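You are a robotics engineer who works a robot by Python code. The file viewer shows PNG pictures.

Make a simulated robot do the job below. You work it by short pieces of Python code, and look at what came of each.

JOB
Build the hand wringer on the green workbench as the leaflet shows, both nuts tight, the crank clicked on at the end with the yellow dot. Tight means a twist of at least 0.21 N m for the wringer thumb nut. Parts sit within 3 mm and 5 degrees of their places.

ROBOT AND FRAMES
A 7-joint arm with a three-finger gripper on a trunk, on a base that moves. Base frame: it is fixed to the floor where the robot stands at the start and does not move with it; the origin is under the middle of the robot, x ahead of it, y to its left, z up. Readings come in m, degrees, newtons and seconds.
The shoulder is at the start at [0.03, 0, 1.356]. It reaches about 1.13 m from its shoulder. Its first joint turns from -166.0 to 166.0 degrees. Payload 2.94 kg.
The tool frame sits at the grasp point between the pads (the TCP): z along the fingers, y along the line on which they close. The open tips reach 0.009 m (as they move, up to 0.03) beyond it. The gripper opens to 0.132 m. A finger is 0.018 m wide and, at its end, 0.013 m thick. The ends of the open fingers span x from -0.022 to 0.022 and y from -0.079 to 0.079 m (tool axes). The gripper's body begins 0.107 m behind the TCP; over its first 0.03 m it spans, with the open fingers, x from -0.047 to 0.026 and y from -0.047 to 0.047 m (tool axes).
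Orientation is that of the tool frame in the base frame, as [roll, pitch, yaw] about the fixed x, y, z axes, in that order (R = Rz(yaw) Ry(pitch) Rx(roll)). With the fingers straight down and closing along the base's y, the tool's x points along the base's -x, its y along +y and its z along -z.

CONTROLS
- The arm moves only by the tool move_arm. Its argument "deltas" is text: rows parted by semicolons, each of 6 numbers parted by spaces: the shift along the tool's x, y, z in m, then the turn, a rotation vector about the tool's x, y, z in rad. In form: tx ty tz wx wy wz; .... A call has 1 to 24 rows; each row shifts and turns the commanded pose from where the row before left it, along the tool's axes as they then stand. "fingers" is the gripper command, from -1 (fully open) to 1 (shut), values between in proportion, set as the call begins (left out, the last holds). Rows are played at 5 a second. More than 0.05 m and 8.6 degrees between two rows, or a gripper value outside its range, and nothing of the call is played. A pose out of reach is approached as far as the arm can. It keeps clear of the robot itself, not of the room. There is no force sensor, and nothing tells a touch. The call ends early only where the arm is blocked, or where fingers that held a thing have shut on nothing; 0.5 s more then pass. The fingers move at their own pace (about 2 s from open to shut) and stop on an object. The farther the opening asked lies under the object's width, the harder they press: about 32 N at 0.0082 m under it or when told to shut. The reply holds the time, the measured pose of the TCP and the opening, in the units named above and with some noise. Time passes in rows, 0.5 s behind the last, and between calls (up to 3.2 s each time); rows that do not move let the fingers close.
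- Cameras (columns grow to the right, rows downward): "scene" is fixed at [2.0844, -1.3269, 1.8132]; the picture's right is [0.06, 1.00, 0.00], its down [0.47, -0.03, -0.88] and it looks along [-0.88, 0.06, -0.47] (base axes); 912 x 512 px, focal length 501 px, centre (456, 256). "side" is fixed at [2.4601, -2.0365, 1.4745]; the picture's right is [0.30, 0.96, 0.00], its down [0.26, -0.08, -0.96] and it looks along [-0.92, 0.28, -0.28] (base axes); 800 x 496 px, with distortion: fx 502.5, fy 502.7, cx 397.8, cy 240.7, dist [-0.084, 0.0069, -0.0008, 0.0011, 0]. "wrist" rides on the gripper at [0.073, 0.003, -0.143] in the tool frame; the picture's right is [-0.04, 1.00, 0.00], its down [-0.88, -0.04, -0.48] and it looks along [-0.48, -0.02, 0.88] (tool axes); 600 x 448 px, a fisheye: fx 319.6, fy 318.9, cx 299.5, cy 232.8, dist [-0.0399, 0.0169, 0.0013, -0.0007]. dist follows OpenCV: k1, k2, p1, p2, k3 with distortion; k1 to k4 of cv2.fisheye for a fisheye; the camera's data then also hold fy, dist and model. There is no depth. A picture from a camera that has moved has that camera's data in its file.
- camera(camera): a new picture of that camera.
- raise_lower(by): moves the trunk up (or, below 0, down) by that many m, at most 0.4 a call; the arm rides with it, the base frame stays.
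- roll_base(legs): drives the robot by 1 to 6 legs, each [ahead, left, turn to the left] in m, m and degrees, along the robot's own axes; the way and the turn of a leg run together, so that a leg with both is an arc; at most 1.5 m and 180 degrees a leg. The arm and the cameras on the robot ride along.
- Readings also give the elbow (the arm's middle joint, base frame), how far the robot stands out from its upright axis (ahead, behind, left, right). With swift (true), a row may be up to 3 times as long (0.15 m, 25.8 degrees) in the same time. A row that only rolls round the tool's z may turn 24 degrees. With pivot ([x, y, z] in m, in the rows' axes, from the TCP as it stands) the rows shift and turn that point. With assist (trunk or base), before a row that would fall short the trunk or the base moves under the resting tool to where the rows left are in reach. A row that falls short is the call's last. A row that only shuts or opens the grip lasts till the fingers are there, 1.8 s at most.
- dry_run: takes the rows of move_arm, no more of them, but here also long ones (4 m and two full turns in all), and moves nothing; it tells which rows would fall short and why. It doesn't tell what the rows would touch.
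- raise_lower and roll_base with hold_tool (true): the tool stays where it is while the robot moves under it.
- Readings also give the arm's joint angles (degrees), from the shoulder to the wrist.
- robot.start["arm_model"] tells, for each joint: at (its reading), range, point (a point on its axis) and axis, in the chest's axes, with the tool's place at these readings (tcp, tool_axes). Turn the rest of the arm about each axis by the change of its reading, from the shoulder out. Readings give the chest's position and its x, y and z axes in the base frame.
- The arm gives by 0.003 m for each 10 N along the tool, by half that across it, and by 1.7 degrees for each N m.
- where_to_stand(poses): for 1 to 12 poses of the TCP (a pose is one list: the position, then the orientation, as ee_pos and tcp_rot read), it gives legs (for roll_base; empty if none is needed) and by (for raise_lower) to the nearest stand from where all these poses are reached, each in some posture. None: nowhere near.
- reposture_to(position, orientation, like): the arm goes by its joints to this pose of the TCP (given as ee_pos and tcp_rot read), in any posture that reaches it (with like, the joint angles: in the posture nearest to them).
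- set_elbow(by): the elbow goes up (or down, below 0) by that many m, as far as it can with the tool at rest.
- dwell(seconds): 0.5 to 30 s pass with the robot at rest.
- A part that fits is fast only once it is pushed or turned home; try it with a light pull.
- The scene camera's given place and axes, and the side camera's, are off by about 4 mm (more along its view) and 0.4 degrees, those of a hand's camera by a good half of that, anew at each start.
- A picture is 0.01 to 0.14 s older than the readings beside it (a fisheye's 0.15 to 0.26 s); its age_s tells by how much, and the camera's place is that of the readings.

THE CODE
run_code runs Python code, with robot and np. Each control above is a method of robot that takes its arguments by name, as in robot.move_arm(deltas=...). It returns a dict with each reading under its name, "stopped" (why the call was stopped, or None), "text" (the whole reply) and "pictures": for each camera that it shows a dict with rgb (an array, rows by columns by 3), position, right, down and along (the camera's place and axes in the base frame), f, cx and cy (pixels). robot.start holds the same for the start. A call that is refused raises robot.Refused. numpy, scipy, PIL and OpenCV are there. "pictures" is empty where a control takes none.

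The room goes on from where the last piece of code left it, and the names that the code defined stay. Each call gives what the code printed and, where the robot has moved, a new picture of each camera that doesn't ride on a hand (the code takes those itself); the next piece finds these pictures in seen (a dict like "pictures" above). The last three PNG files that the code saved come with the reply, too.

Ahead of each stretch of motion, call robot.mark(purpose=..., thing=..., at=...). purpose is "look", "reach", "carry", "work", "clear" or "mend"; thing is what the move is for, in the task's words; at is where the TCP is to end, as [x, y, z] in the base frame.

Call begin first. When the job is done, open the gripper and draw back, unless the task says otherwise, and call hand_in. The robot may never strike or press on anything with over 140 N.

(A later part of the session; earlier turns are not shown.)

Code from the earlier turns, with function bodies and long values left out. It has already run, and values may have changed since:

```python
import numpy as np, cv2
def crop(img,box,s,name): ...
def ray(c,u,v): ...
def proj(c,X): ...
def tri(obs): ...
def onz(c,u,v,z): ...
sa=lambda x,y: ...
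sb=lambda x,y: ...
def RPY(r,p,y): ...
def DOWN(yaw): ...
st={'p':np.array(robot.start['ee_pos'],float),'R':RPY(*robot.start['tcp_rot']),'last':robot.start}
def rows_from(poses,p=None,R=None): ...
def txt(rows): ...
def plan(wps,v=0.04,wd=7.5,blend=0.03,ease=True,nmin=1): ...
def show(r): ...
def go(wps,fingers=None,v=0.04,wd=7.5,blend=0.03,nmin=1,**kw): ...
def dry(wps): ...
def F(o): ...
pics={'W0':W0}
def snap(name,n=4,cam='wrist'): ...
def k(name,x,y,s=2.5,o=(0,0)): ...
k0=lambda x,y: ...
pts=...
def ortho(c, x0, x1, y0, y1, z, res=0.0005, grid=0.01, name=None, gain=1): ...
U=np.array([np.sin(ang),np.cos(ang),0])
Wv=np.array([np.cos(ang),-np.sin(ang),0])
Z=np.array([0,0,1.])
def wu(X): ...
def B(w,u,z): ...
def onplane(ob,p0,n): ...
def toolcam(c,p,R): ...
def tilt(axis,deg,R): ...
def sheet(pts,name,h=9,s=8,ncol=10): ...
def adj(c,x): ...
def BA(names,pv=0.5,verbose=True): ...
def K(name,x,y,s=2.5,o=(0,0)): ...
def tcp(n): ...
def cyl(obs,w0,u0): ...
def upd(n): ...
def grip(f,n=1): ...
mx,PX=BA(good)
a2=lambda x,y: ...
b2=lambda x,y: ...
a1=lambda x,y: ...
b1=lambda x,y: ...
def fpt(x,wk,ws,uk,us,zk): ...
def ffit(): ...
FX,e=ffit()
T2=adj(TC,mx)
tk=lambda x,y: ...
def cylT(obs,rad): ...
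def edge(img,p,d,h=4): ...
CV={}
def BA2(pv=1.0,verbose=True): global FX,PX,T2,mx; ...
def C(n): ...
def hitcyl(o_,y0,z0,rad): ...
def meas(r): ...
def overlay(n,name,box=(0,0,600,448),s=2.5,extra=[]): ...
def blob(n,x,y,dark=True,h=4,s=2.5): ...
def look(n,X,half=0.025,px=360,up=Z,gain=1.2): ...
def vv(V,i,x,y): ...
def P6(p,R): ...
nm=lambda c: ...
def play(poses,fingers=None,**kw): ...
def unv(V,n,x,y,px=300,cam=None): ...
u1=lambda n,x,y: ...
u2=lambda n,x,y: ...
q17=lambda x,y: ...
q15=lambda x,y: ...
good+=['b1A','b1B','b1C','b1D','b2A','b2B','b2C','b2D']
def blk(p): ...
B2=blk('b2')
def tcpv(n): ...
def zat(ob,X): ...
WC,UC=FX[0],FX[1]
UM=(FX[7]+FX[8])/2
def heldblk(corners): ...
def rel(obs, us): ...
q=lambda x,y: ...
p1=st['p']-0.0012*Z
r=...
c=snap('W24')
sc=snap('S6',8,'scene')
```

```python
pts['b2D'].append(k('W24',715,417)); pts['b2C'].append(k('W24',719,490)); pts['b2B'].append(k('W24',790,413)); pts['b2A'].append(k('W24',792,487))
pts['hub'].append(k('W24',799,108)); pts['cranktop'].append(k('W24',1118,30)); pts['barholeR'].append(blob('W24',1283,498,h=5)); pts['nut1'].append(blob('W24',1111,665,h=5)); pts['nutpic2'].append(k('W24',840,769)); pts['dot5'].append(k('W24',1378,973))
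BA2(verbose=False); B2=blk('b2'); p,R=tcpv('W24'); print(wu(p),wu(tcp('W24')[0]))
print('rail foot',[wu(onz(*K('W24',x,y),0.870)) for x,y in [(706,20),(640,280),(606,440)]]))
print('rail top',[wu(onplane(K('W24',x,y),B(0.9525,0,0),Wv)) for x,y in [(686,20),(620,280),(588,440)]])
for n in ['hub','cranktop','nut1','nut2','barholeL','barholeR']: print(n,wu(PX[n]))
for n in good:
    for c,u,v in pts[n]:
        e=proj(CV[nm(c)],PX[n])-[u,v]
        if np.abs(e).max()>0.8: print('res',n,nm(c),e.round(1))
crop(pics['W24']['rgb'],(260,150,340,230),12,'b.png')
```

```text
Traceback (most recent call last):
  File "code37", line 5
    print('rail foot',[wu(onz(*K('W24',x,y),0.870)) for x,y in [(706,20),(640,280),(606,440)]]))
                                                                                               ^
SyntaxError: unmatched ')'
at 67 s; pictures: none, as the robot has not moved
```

```python
pts['b2D'].append(k('W24',715,417)); pts['b2C'].append(k('W24',719,490)); pts['b2B'].append(k('W24',790,413)); pts['b2A'].append(k('W24',792,487))
pts['hub'].append(k('W24',799,108)); pts['cranktop'].append(k('W24',1118,30)); pts['barholeR'].append(blob('W24',1283,498,h=5)); pts['nut1'].append(blob('W24',1111,665,h=5)); pts['nutpic2'].append(k('W24',840,769)); pts['dot5'].append(k('W24',1378,973))
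BA2(verbose=False); B2=blk('b2'); p,R=tcpv('W24'); print(wu(p),wu(tcp('W24')[0]))
print('rail foot',[wu(onz(*K('W24',x,y),0.870)) for x,y in [(706,20),(640,280),(606,440)]])
print('rail top',[wu(onplane(K('W24',x,y),B(0.9525,0,0),Wv)) for x,y in [(686,20),(620,280),(588,440)]])
for n in ['hub','cranktop','nut1','nut2','barholeL','barholeR']: print(n,wu(PX[n]))
for n in good:
    for c,u,v in pts[n]:
        e=proj(CV[nm(c)],PX[n])-[u,v]
        if np.abs(e).max()>0.8: print('res',n,nm(c),e.round(1))
crop(pics['W24']['rgb'],(260,150,340,230),12,'b.png')
```

```text
mount [0.64 1.58 0.78] [0.006 0.085 0.052] sd [0.26 1.   1.8 ] [0.055 0.06  0.072] fing [ 0.006  -0.0709  0.0283  0.0004] rms 0.95 max 6.1
{'w': 0.5908, 'u': -0.182, 'yaw': -0.0001, 'a': 0.0286, 'c': 0.0096, 's': 0.0064, 'p': 0.0176, 'i': 0.1071, 'o': 0.1227, 'top': 1.0562, 'bot': 0.9589, 'stud': 1.085} [0.4 0.4 1.4 0.1 0.1 0.2 0.1 0.2 0.2 2.  1.9 2. ]
[[ 0.8972 -0.0976  0.8897]
 [ 0.9034 -0.1186  0.8907]
 [ 0.9168 -0.0917  0.8901]
 [ 0.9226 -0.1125  0.8912]] [ 0.91     -0.1051    0.890425] 0.020311634596949575 0.02176953146027725 17.185706144224806 16.01778471839259
[ 0.9115 -0.1047  0.9541] [ 0.9109 -0.1048  0.9546]
rail foot [array([ 0.9523, -0.2216,  0.87  ]), array([ 0.9524, -0.1421,  0.87  ]), array([ 0.9527, -0.0919,  0.87  ])]
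rail top [array([ 0.9525, -0.2124,  0.9091]), array([ 0.9525, -0.1469,  0.9116]), array([ 0.9525, -0.1061,  0.9122])]
hub [ 0.9215 -0.1993  0.8887]
cranktop [ 0.866  -0.2331  0.9404]
nut1 [ 0.7698 -0.0609  0.8851]
nut2 [ 0.9037 -0.3558  0.8847]
barholeL [ 0.6964 -0.3685  0.8824]
barholeR [ 0.7293 -0.1383  0.8831]
res barholeL W1 [0.5 1. ]
res nut1 W0 [-0.1  1.5]
res baseRL W1 [0.9 0. ]
res leafBR W19 [-0.1 -1. ]
res dot1 W7 [-0.2  0.8]
at 67 s; pictures: b.png
```

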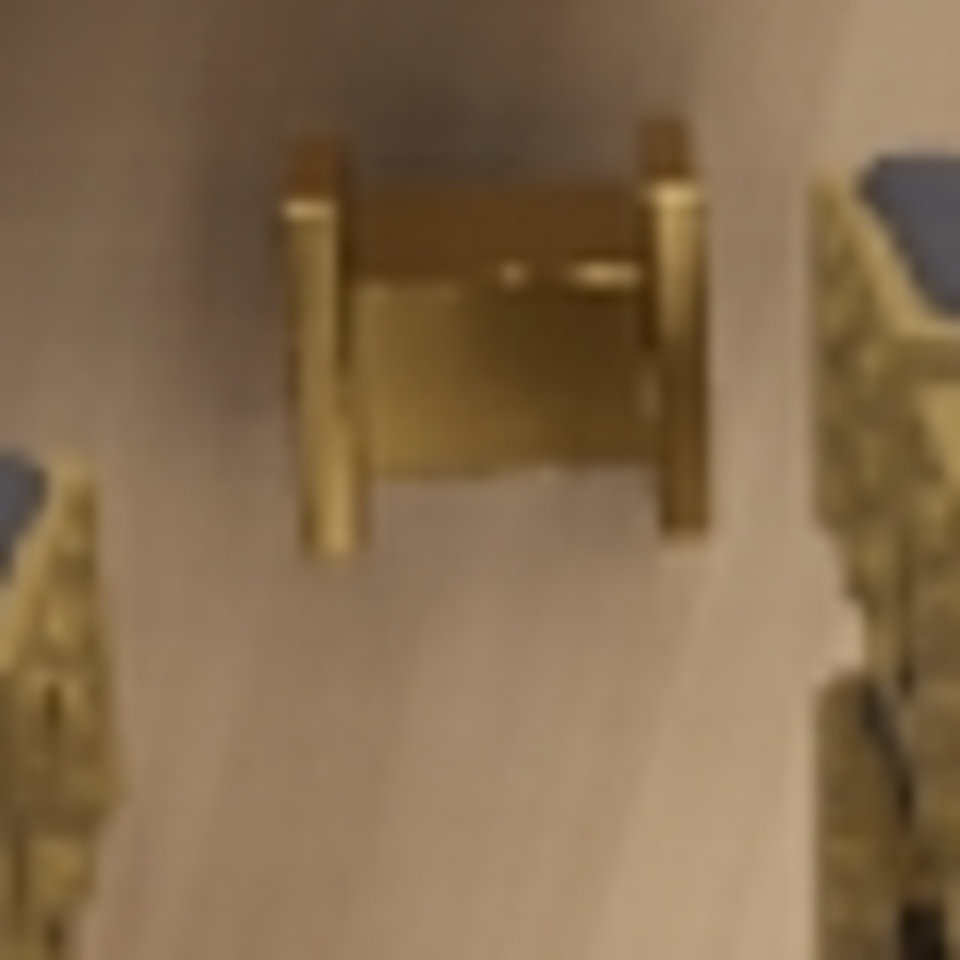

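```python
WC,UC=FX[0],FX[1]; UM=(FX[7]+FX[8])/2
dl=B(*B2)+0.021*Z-tcpv('W24')[0]; print(wu(dl))
r=go([(st['p']+dl*[1,1,0.3],DOWN(277.5)),(st['p']+dl,None)],v=0.016)
r=grip(1.0)
c=snap('W25'); crop(c['rgb'],(250,150,350,250),10,'b.png')
if 0.021<r['opening']<0.026:
    robot.mark(purpose='carry',thing='second brass bearing block',at=list(B(WC,UC+UM,1.062)))
    st['off']=B(-0.001,-0.0007,0)
    r=go([(st['p']+0.07*Z,None),(B(0.67,-0.085,1.15),DOWN(185)),(B(WC,UC+UM,1.145)-st['off'],DOWN(170.5)),(B(WC,UC+UM,1.099)-st['off'],None)],v=0.03,wd=8.3,blend=0.015)
    c=snap('W26'); print(wu(tcp('W26')[0])); overlay('W26','a.png'); crop(c['rgb'],(250,110,350,270),7,'c.png')
```

```text
[-0.0015 -0.0004 -0.0427]
t 68.3 wuz [ 0.9082 -0.1059  0.9153] err [-1.  -0.7  3. ] deg [-0.23 -0.28 -0.2 ] open 0.0339 J [-3.5, 73.0, 4.5, 53.8, -0.2, 48.2, -94.0]
t 69.3 wuz [ 0.9082 -0.1059  0.9148] err [-1.  -0.7  2.5] deg [-0.35 -0.21 -0.2 ] open 0.0238 J [-3.5, 73.1, 4.4, 53.6, -0.3, 48.4, -93.9]
t 73.5 wuz [ 0.5899 -0.0663  1.1009] err [-1.9  0.   1.9] deg [-0.  -0.2 -0.2] open 0.0238 J [-16.0, 19.8, 20.5, 110.2, 0.2, 29.1, 25.3]
[ 0.5893 -0.0673  1.1003]
at 73 s; pictures: scene, side, b.png, a.png, c.png
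```

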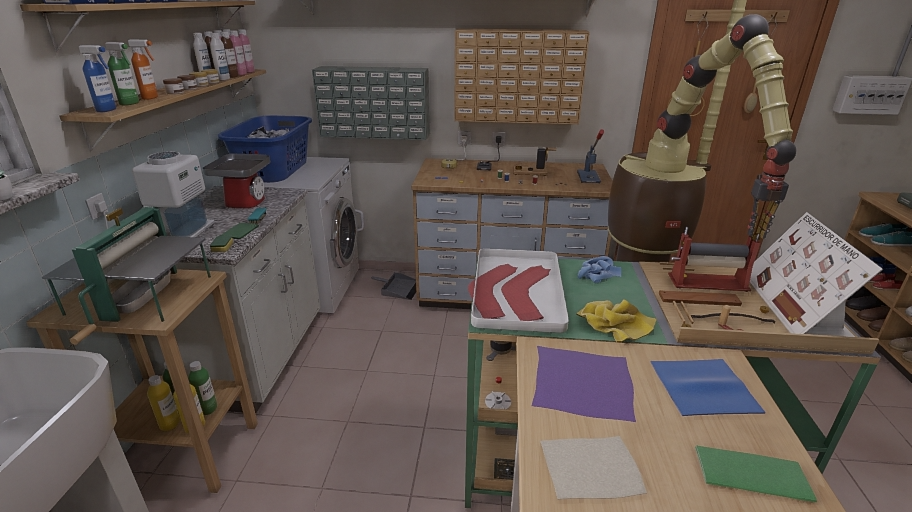

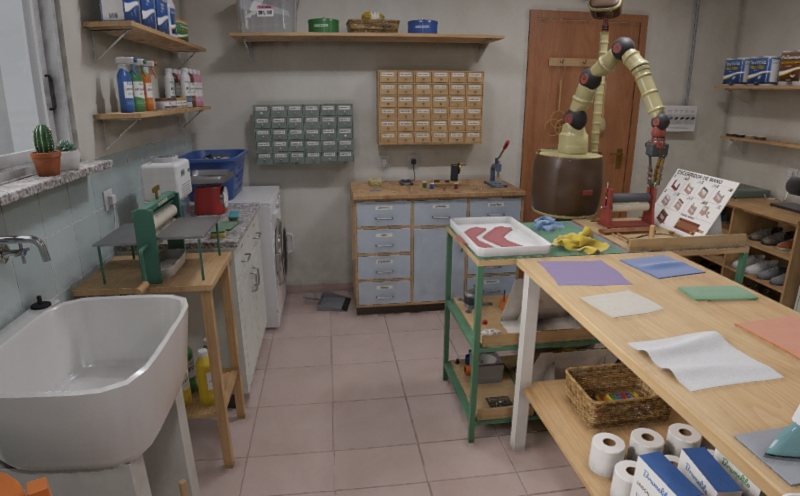

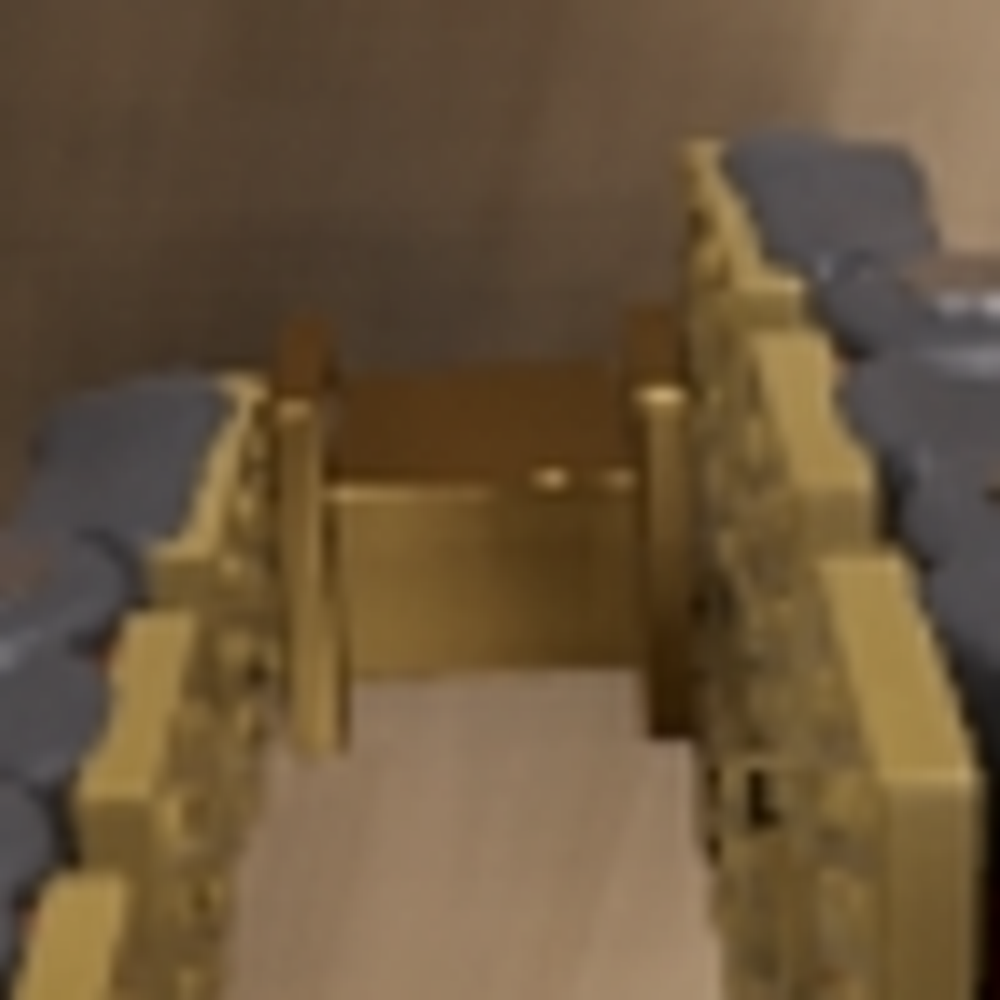

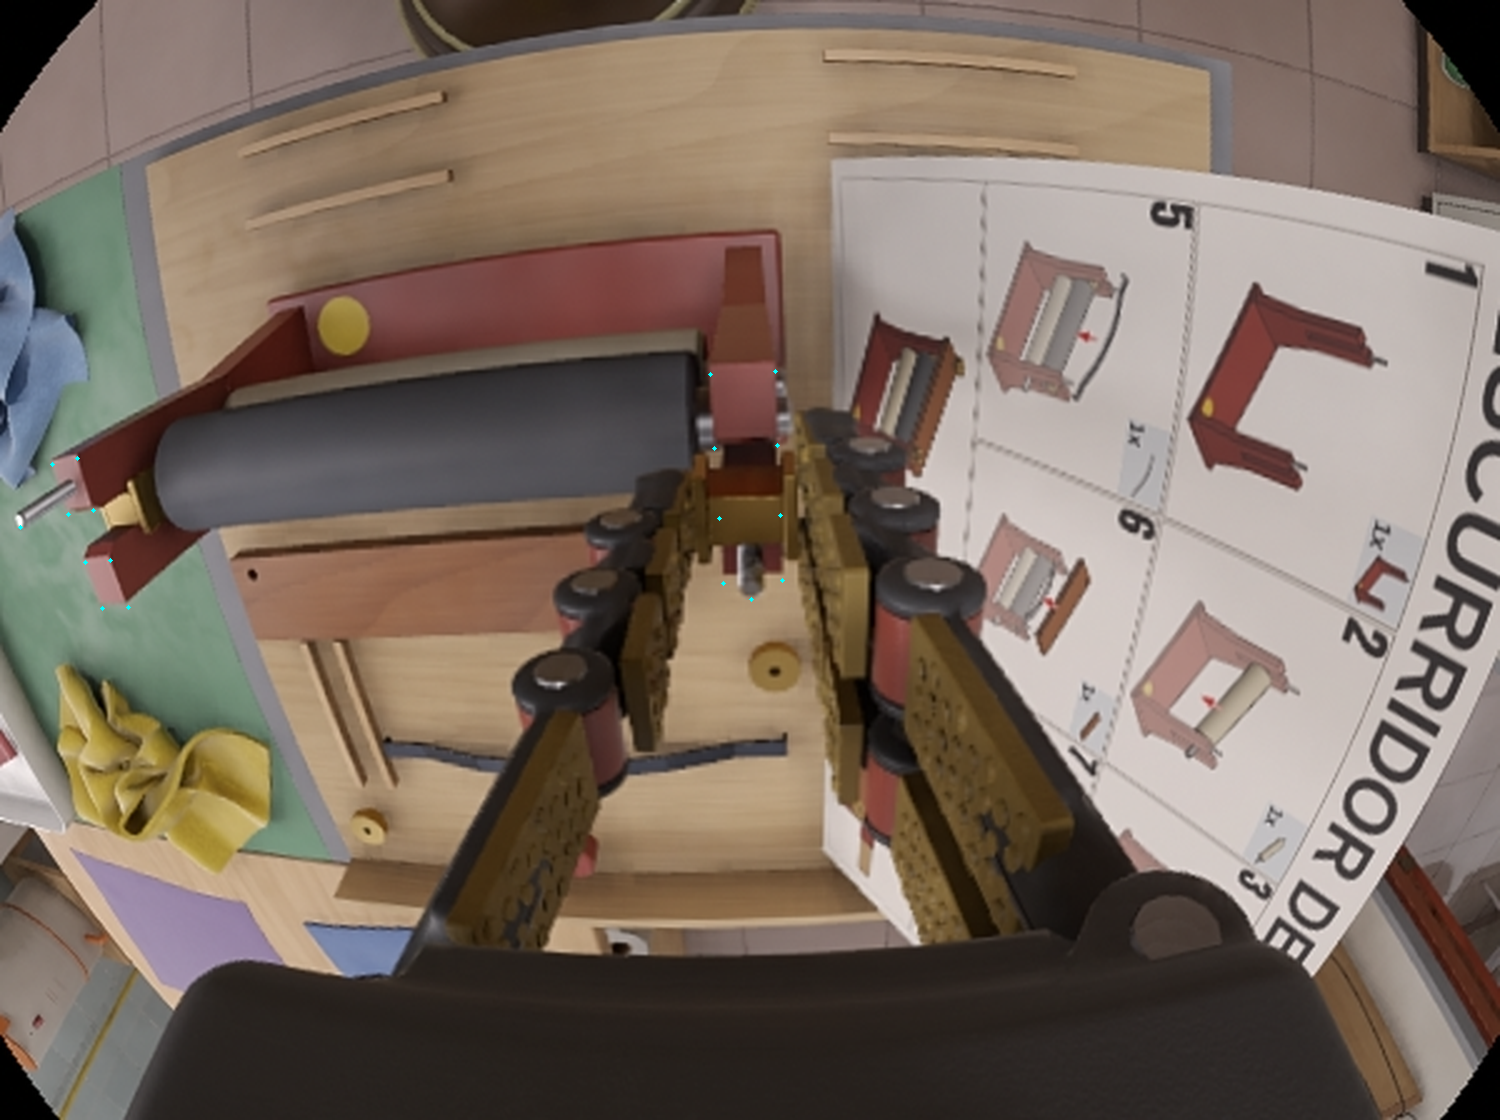

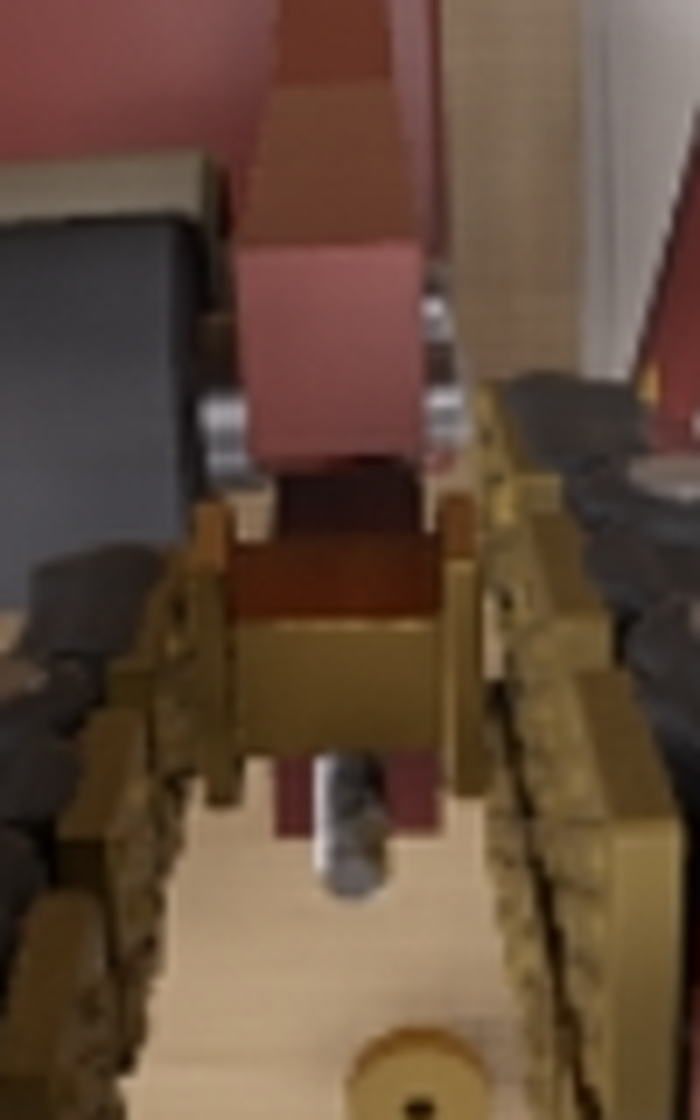

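```python
c=snap('W27'); print(wu(tcp('W27')[0]),c['age_s']); crop(c['rgb'],(250,110,350,270),7,'c.png'); overlay('W27','a.png',(0,150,120,270),8)
```

```text
[ 0.5893 -0.0673  1.1003] 0.196
at 73 s; pictures: c.png, a.png
```

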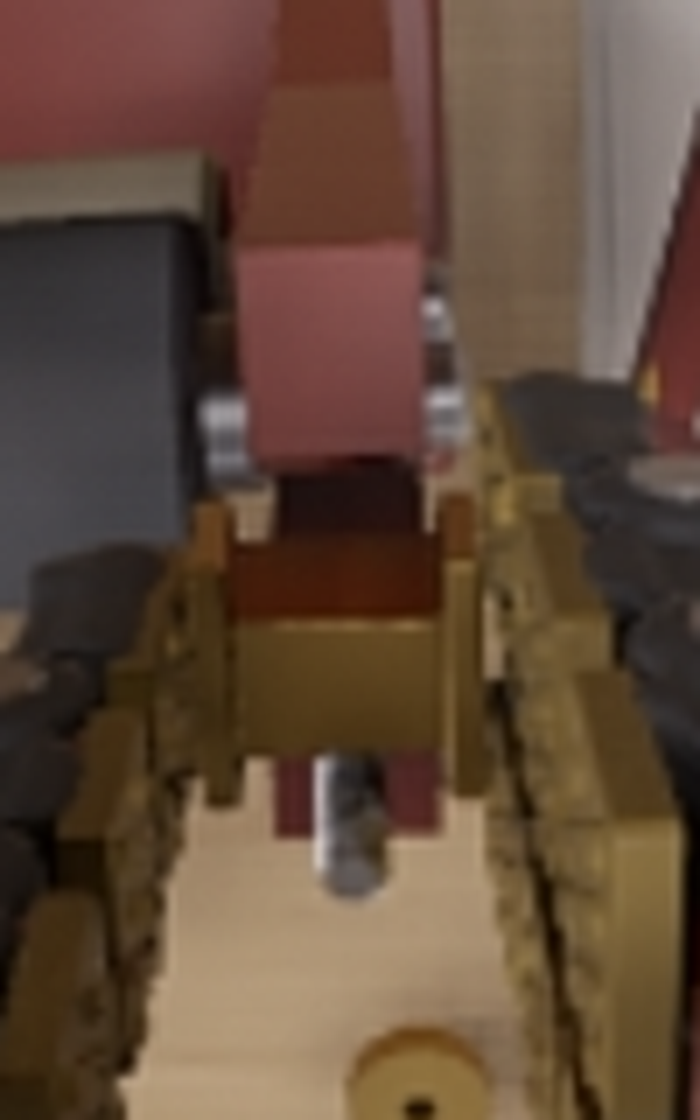

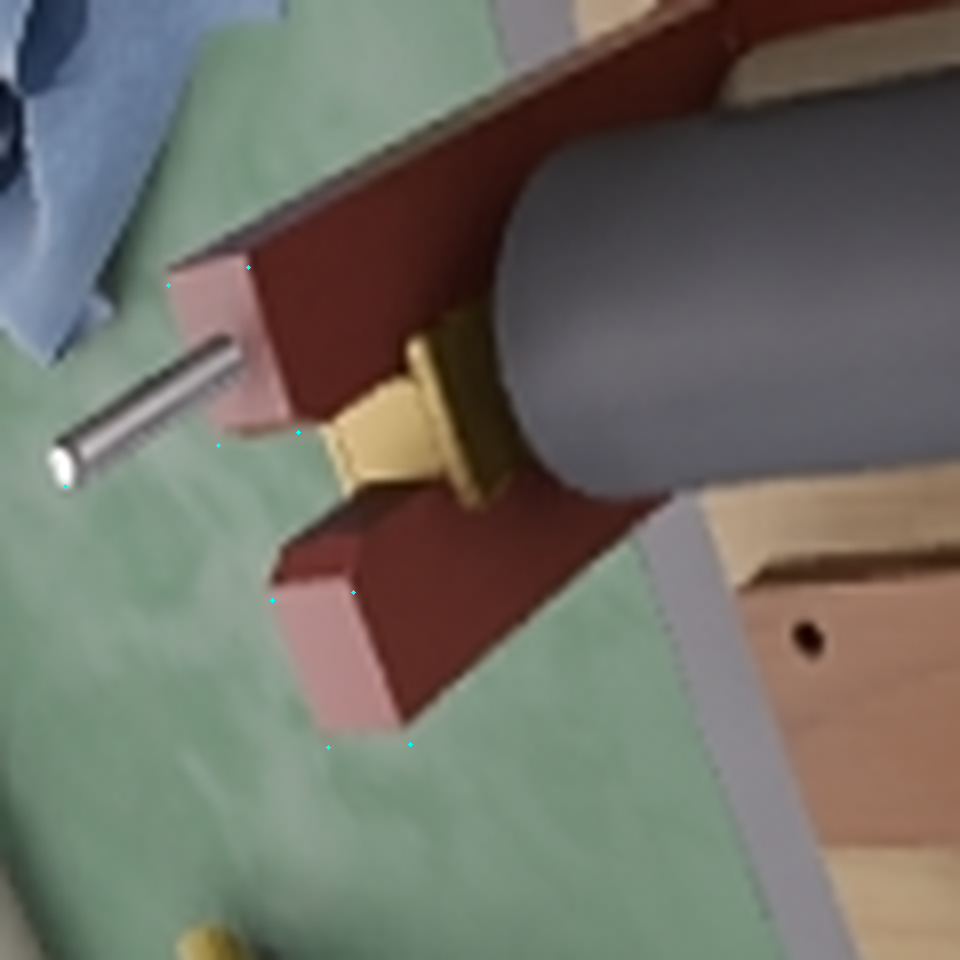

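```python
r=robot.dwell(seconds=0.5); print(meas(r),r['tcp_rot'],r['clock'])
c=snap('W27'); print(wu(tcp('W27')[0])); overlay('W27','c.png',(250,110,350,270),7); overlay('W27','a.png',(0,150,120,270),8)
```

```text
[ 0.5925 -0.0663  1.1007] [180.0, 0.1, 170.3] 74.0
[ 0.5909 -0.0666  1.0999]
at 74 s; pictures: scene, side, c.png, a.png
```

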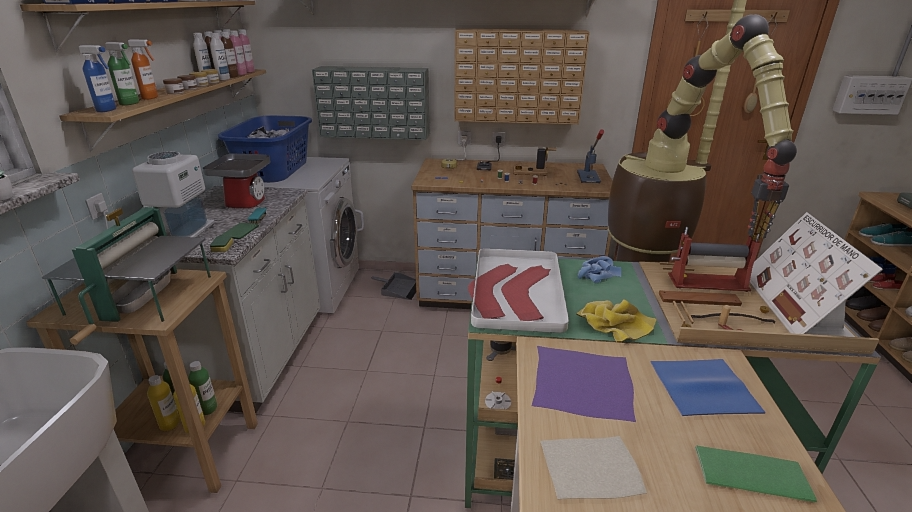

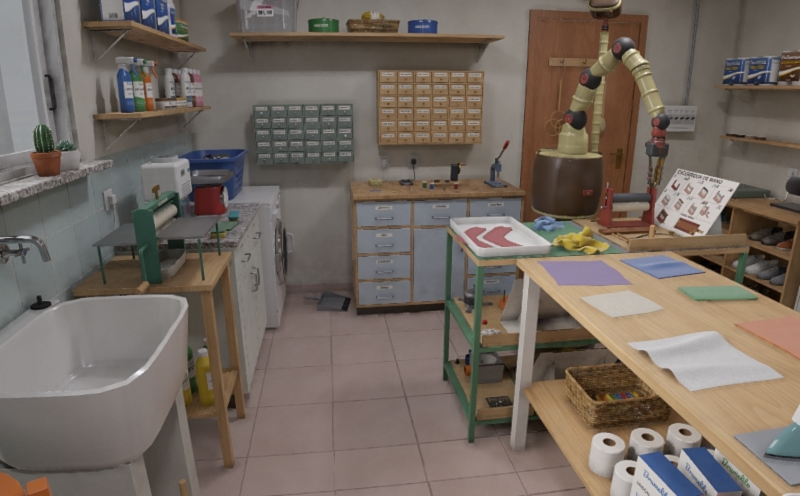

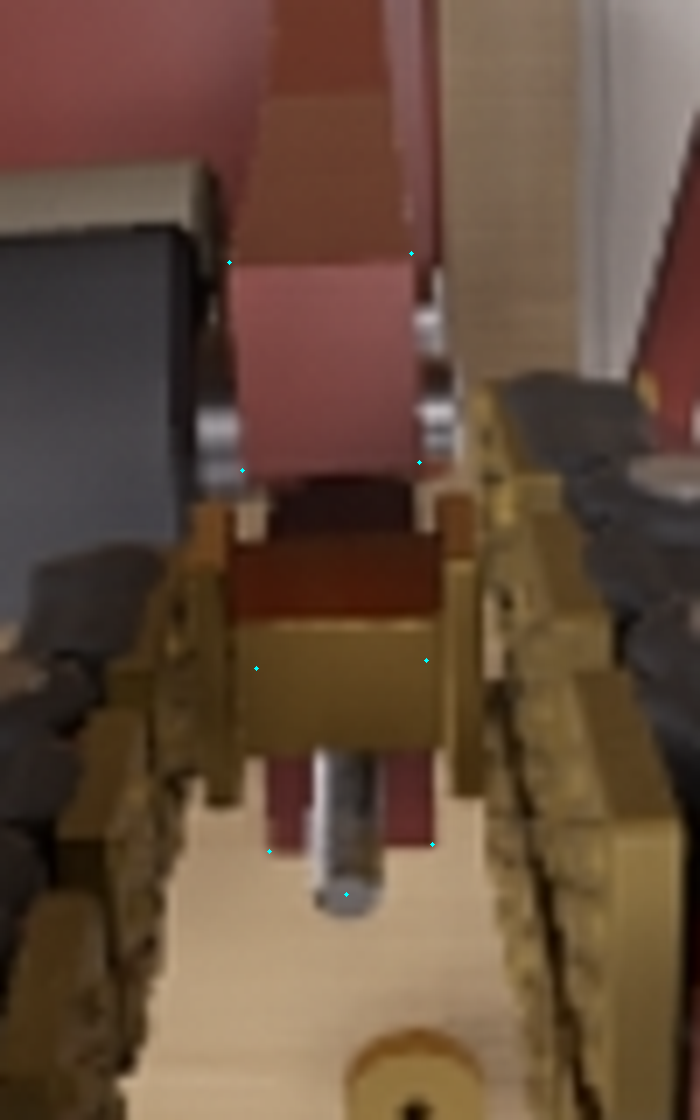

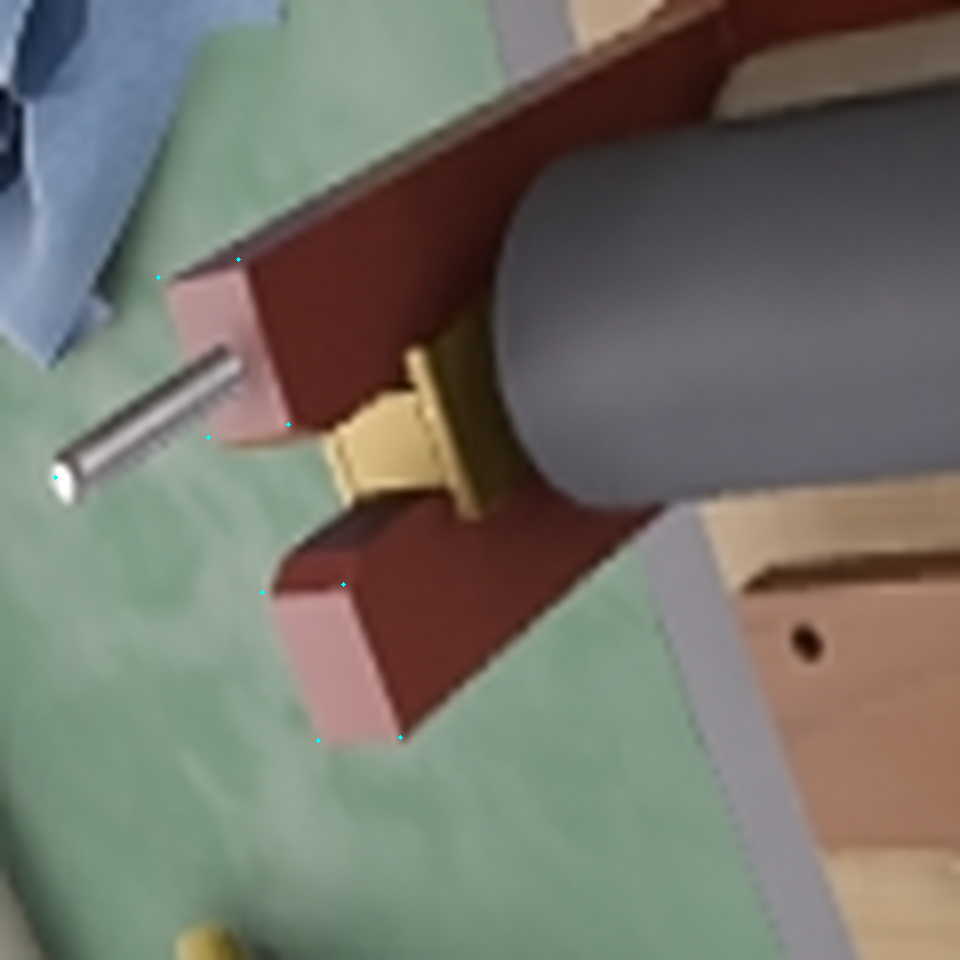

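```python
q=lambda x,y:k('W27',x,y,7,(250,110))
xr=rel([(q(229,266),'a',-1,'i',1,'t'),(q(413,259),'a',-1,'o',1,'t'),(q(269,855),'a',1,'i',1,'t'),(q(436,848),'a',1,'o',1,'t'),(q(349,897),'p',1,'m',1,'p'),(q(267,96),'a',-1,'i',1,'b'),(q(388,91),'a',-1,'o',1,'b')],1)
bb=np.array([onz(T2,*q(x,y)[1:],0.0385) for x,y in [(213,500),(456,491)]]); print(bb); bc=bb.mean(0)-[0.011,0,0]
dl=st['R'].apply([xr[0]-bc[0],xr[1]-bc[1],0]); print(wu(dl))
print('block1 top',wu(onplane(K('W27',440,432,8,(0,150)),B(0,UC-UM+0.0105,0),U)))
if np.linalg.norm(dl)<0.003:
    p1=st['p']+dl
    r=play([(p1+Z*(z-p1[2]),st['R']) for z in (1.0975,1.0955,1.093,1.0905,1.088)])
    if abs(meas(r)[2]-1.089)<0.002:
        r=go([(p1+Z*(1.0605-p1[2]),None)],v=0.007)
    c=snap('W28'); crop(c['rgb'],(230,110,370,290),6,'a.png')
```

```text
upright top in tool [-0.0003 -0.0005  0.0437] [ 0.18  0.04 -0.16] [ 0.2  0.  -0.  -0.2  0.2 -0.1 -0.3 -0.1 -0.2  0.3 -0.1  0.1  0.2  0.
  0.2  0.1 -0.2]
[[ 0.0087 -0.0108  0.0385]
 [ 0.0086  0.0102  0.0385]]
[-0.0021 -0.0002 -0.    ]
block1 top [ 0.5917 -0.2864  1.0356]
t 75.1 wuz [ 0.5904 -0.0669  1.0953] err [ 0.7 -0.3  7.3] deg [ 0.3 -0.4 -0.1] open 0.0238 J [-16.0, 20.3, 20.9, 110.0, 0.1, 28.1, 25.3]
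at 75 s; pictures: scene, side, a.png
```

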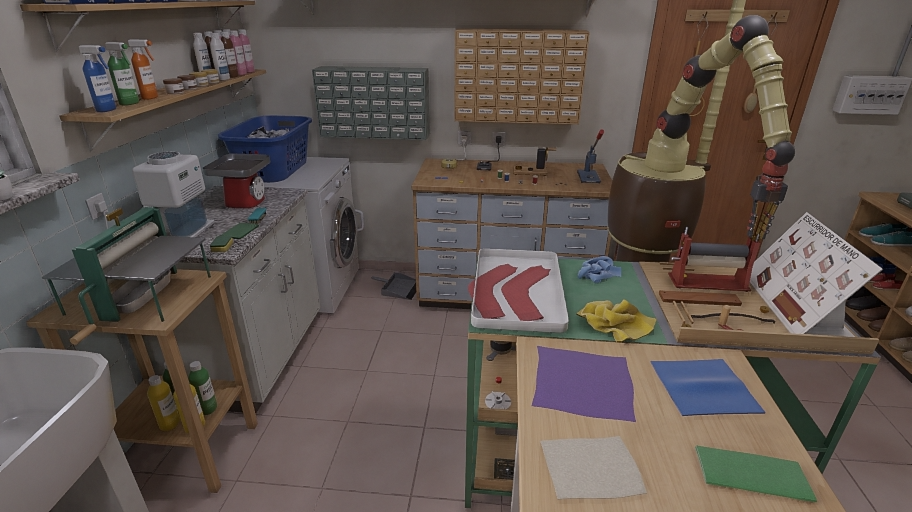

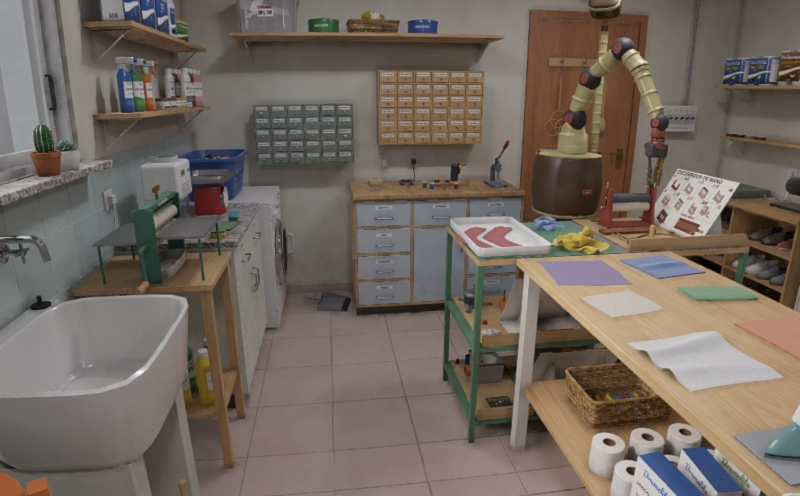

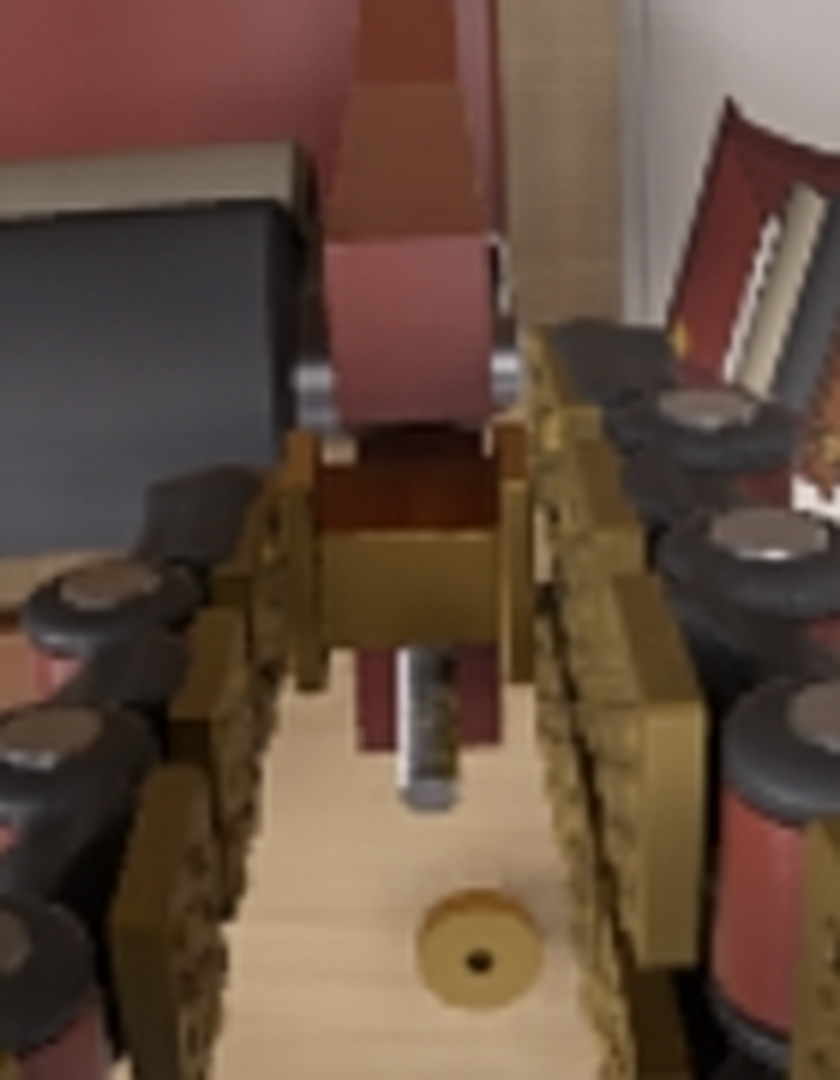

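```python
q=lambda x,y:k('W28',x,y,6,(230,110))
xr=rel([(q(326,241),'a',-1,'i',1,'t'),(q(489,233),'a',-1,'o',1,'t'),(q(360,752),'a',1,'i',1,'t'),(q(503,744),'a',1,'o',1,'t'),(q(430,795),'p',1,'m',1,'p'),(q(354,86),'a',-1,'i',1,'b'),(q(459,81),'a',-1,'o',1,'b')],1)
for x,y in [(302,428),(511,421),(316,430),(497,425)]: print(onz(T2,*q(x,y)[1:],xr[2]))
q=lambda x,y:k('W21',x,y,6,(250,110))
rel([(q(196,245),'a',-1,'o',-1,'t'),(q(354,237),'a',-1,'i',-1,'t'),(q(229,755),'a',1,'o',-1,'t'),(q(374,748),'a',1,'i',-1,'t'),(q(279,441),'p',-1,'m',-1,'p'),(q(229,96),'a',-1,'o',-1,'b'),(q(336,90),'a',-1,'i',-1,'b')],-1)
crop(np.hstack([pics[n]['rgb'][145:250,270:330] for n in ['W21','W27','W28']]),(0,0,180,105),8,'a.png')
```

```text
upright top in tool [-0.0006  0.0006  0.0395] [ 0.28  0.26 -0.05] [ 0.2 -0.2 -0.4 -0.   0.  -0.1 -0.   0.2  0.  -0.  -0.   0.1  0.3  0.1
  0.4  0.3 -0.1]
[ 0.0084 -0.0109  0.0395]
[0.0082 0.0102 0.0395]
[ 0.0081 -0.0095  0.0395]
[0.0079 0.0088 0.0395]
upright top in tool [-0.0013 -0.0005  0.0404] [ 0.06 -0.16 -0.09] [ 0.  -0.   0.1  0.1  0.3 -0.1 -0.3  0.1 -0.1 -0.   0.1 -0.2 -0.1  0.
  0.1 -0.2 -0.1]
at 75 s; pictures: a.png
```

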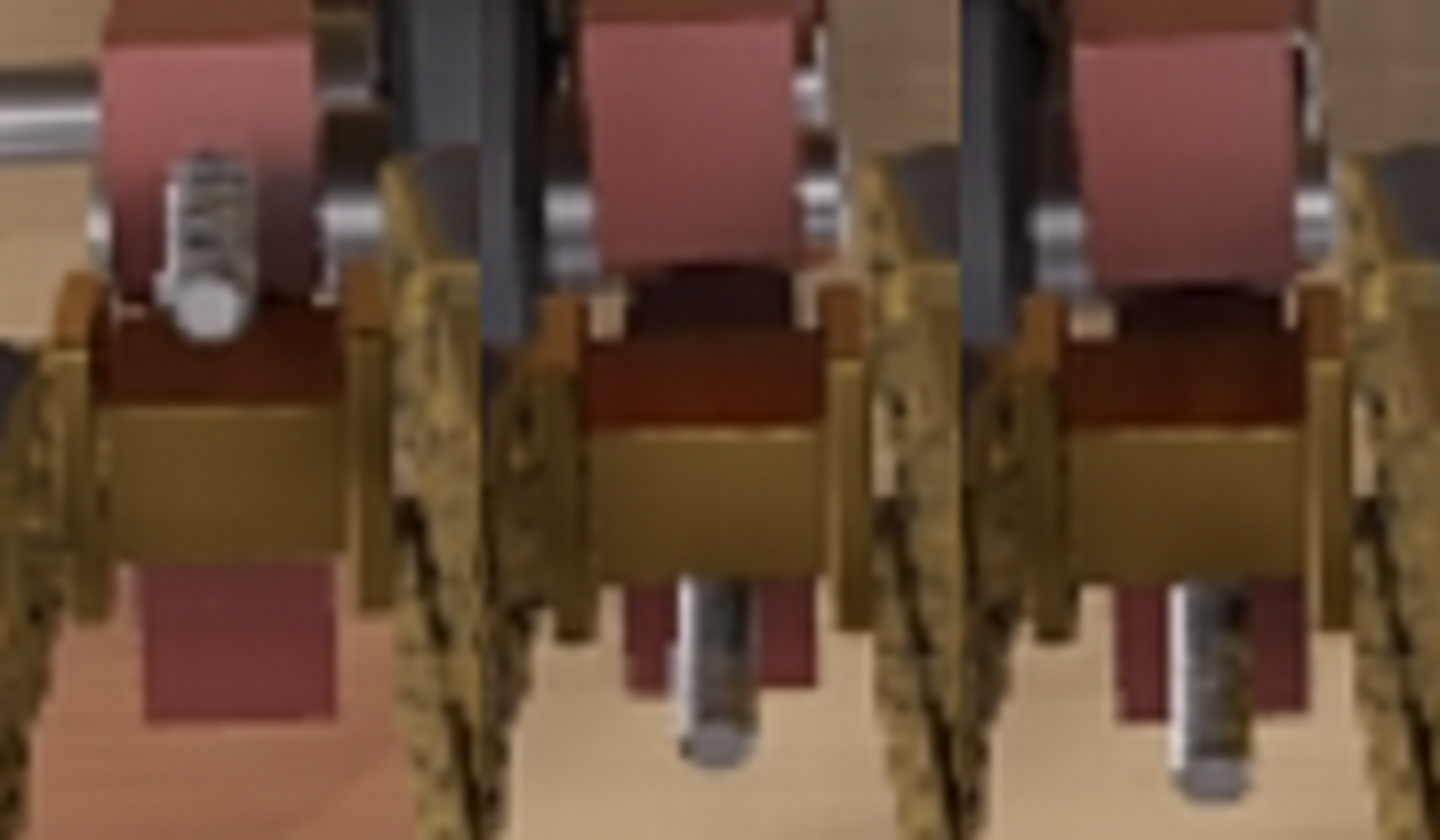

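```python
robot.mark(purpose='mend',thing='second brass bearing block',at=list(B(WC,UC+UM,1.0625)))
p1=st['p']+B(-0.0008,0.0005,0); p2=p1+Z*(1.0965-p1[2])
r=play([(st['p']+0.006*Z,st['R']),(p2,st['R']),(p2,st['R'])])
c=snap('W29'); crop(np.hstack([pics[n]['rgb'][145:250,270:330] for n in ['W21','W28','W29']]),(0,0,180,105),8,'a.png')
```

```text
t 76.0 wuz [ 0.5878 -0.0666  1.097 ] err [-1.2 -0.6  0.5] deg [ 0.1 -0.1 -0.1] open 0.0238 J [-16.1, 19.9, 20.9, 110.3, 0.2, 28.6, 25.3]
at 76 s; pictures: scene, side, a.png
```

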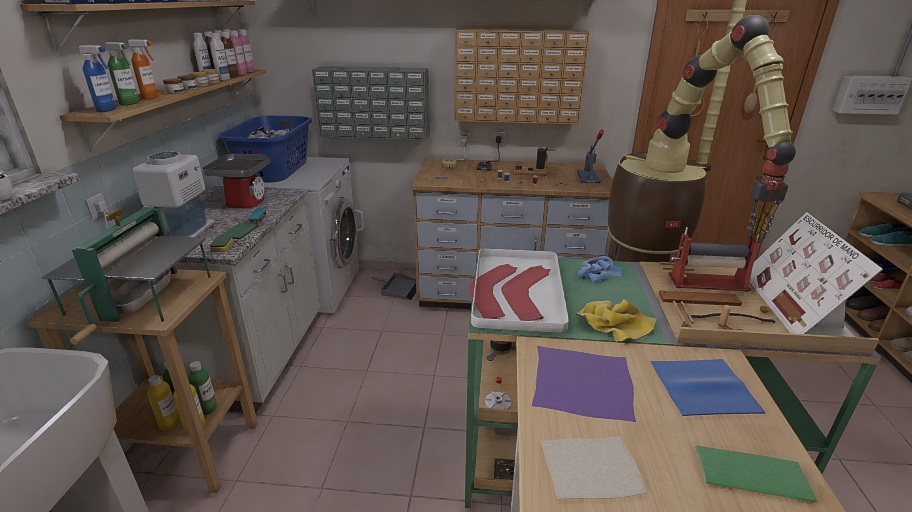

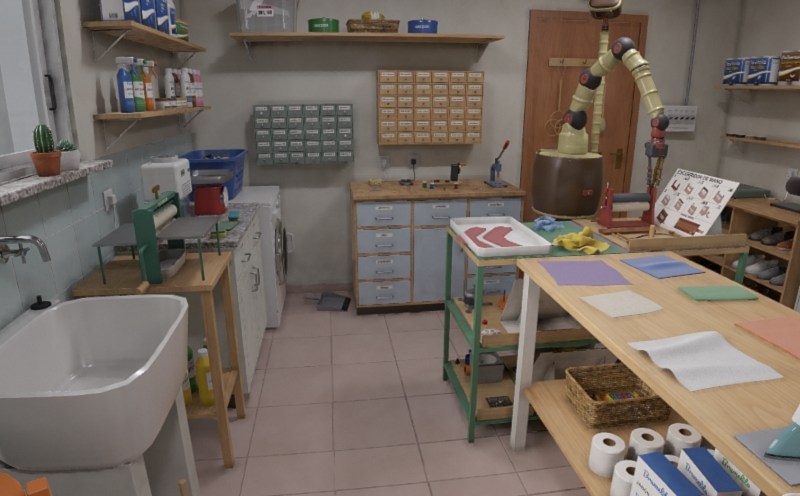

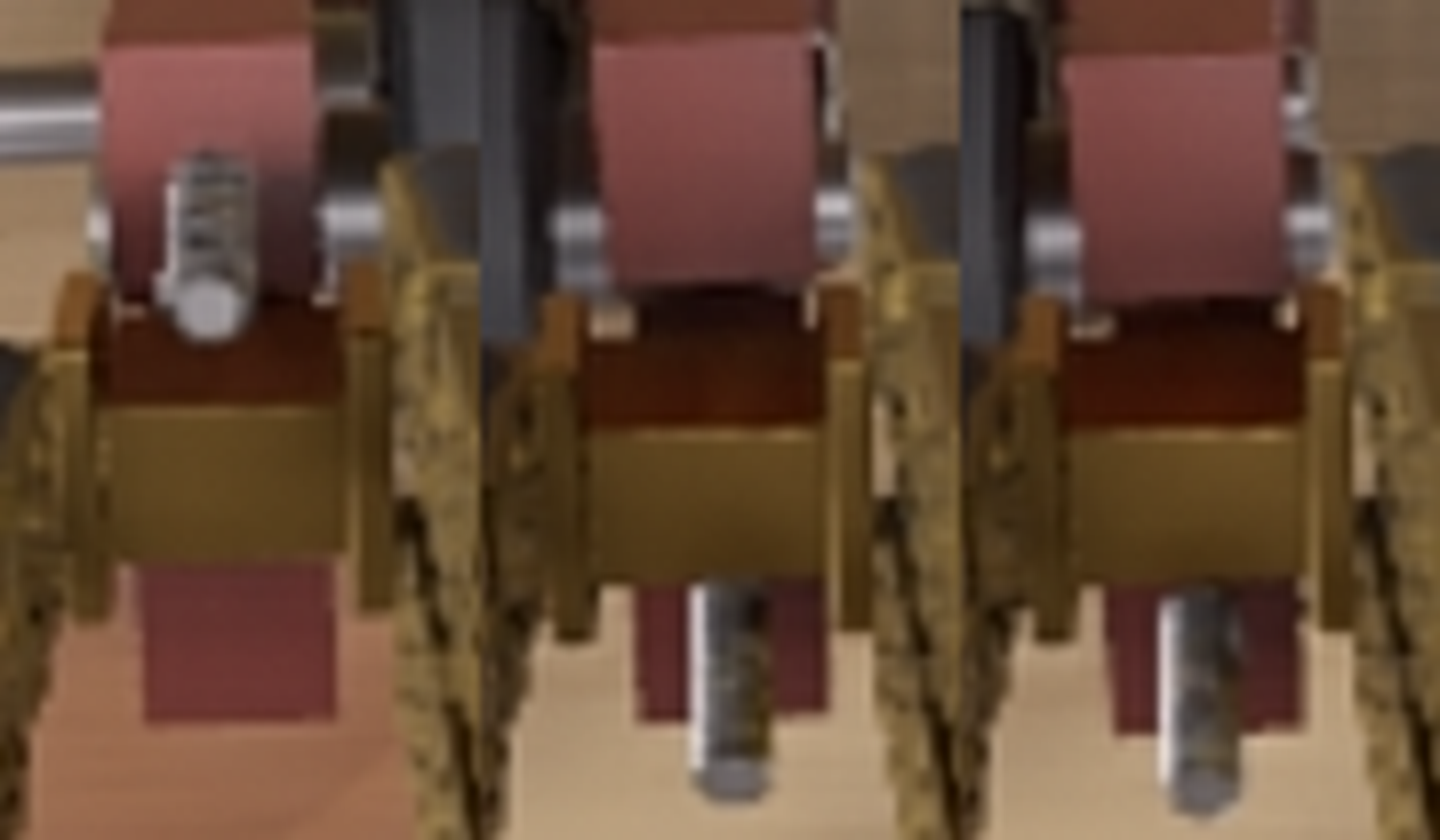

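```python
robot.mark(purpose='carry',thing='second brass bearing block',at=list(B(WC,UC+UM,1.0615)))
p1=st['p']+B(0,0.0004,0)
r=play([(p1+Z*(z-p1[2]),st['R']) for z in (1.095,1.0925,1.0895)])
if abs(meas(r)[2]-1.090)<0.002:
    r=go([(p1+Z*(1.0605-p1[2]),None)],v=0.007)
c=snap('W30'); crop(c['rgb'],(230,110,370,290),6,'a.png')
```

```text
t 76.9 wuz [ 0.59   -0.0669  1.0901] err [ 1.1 -1.3  0.6] deg [ 0.1 -0.  -0.1] open 0.0238 J [-16.1, 20.5, 21.2, 110.0, 0.2, 27.9, 25.2]
t 78.4 wuz [ 0.589  -0.0664  1.0609] err [ 0.1 -0.8  0.4] deg [ 0.1 -0.1 -0.1] open 0.0238 J [-16.1, 23.0, 22.8, 109.1, 0.2, 24.7, 25.2]
at 78 s; pictures: scene, side, a.png
```

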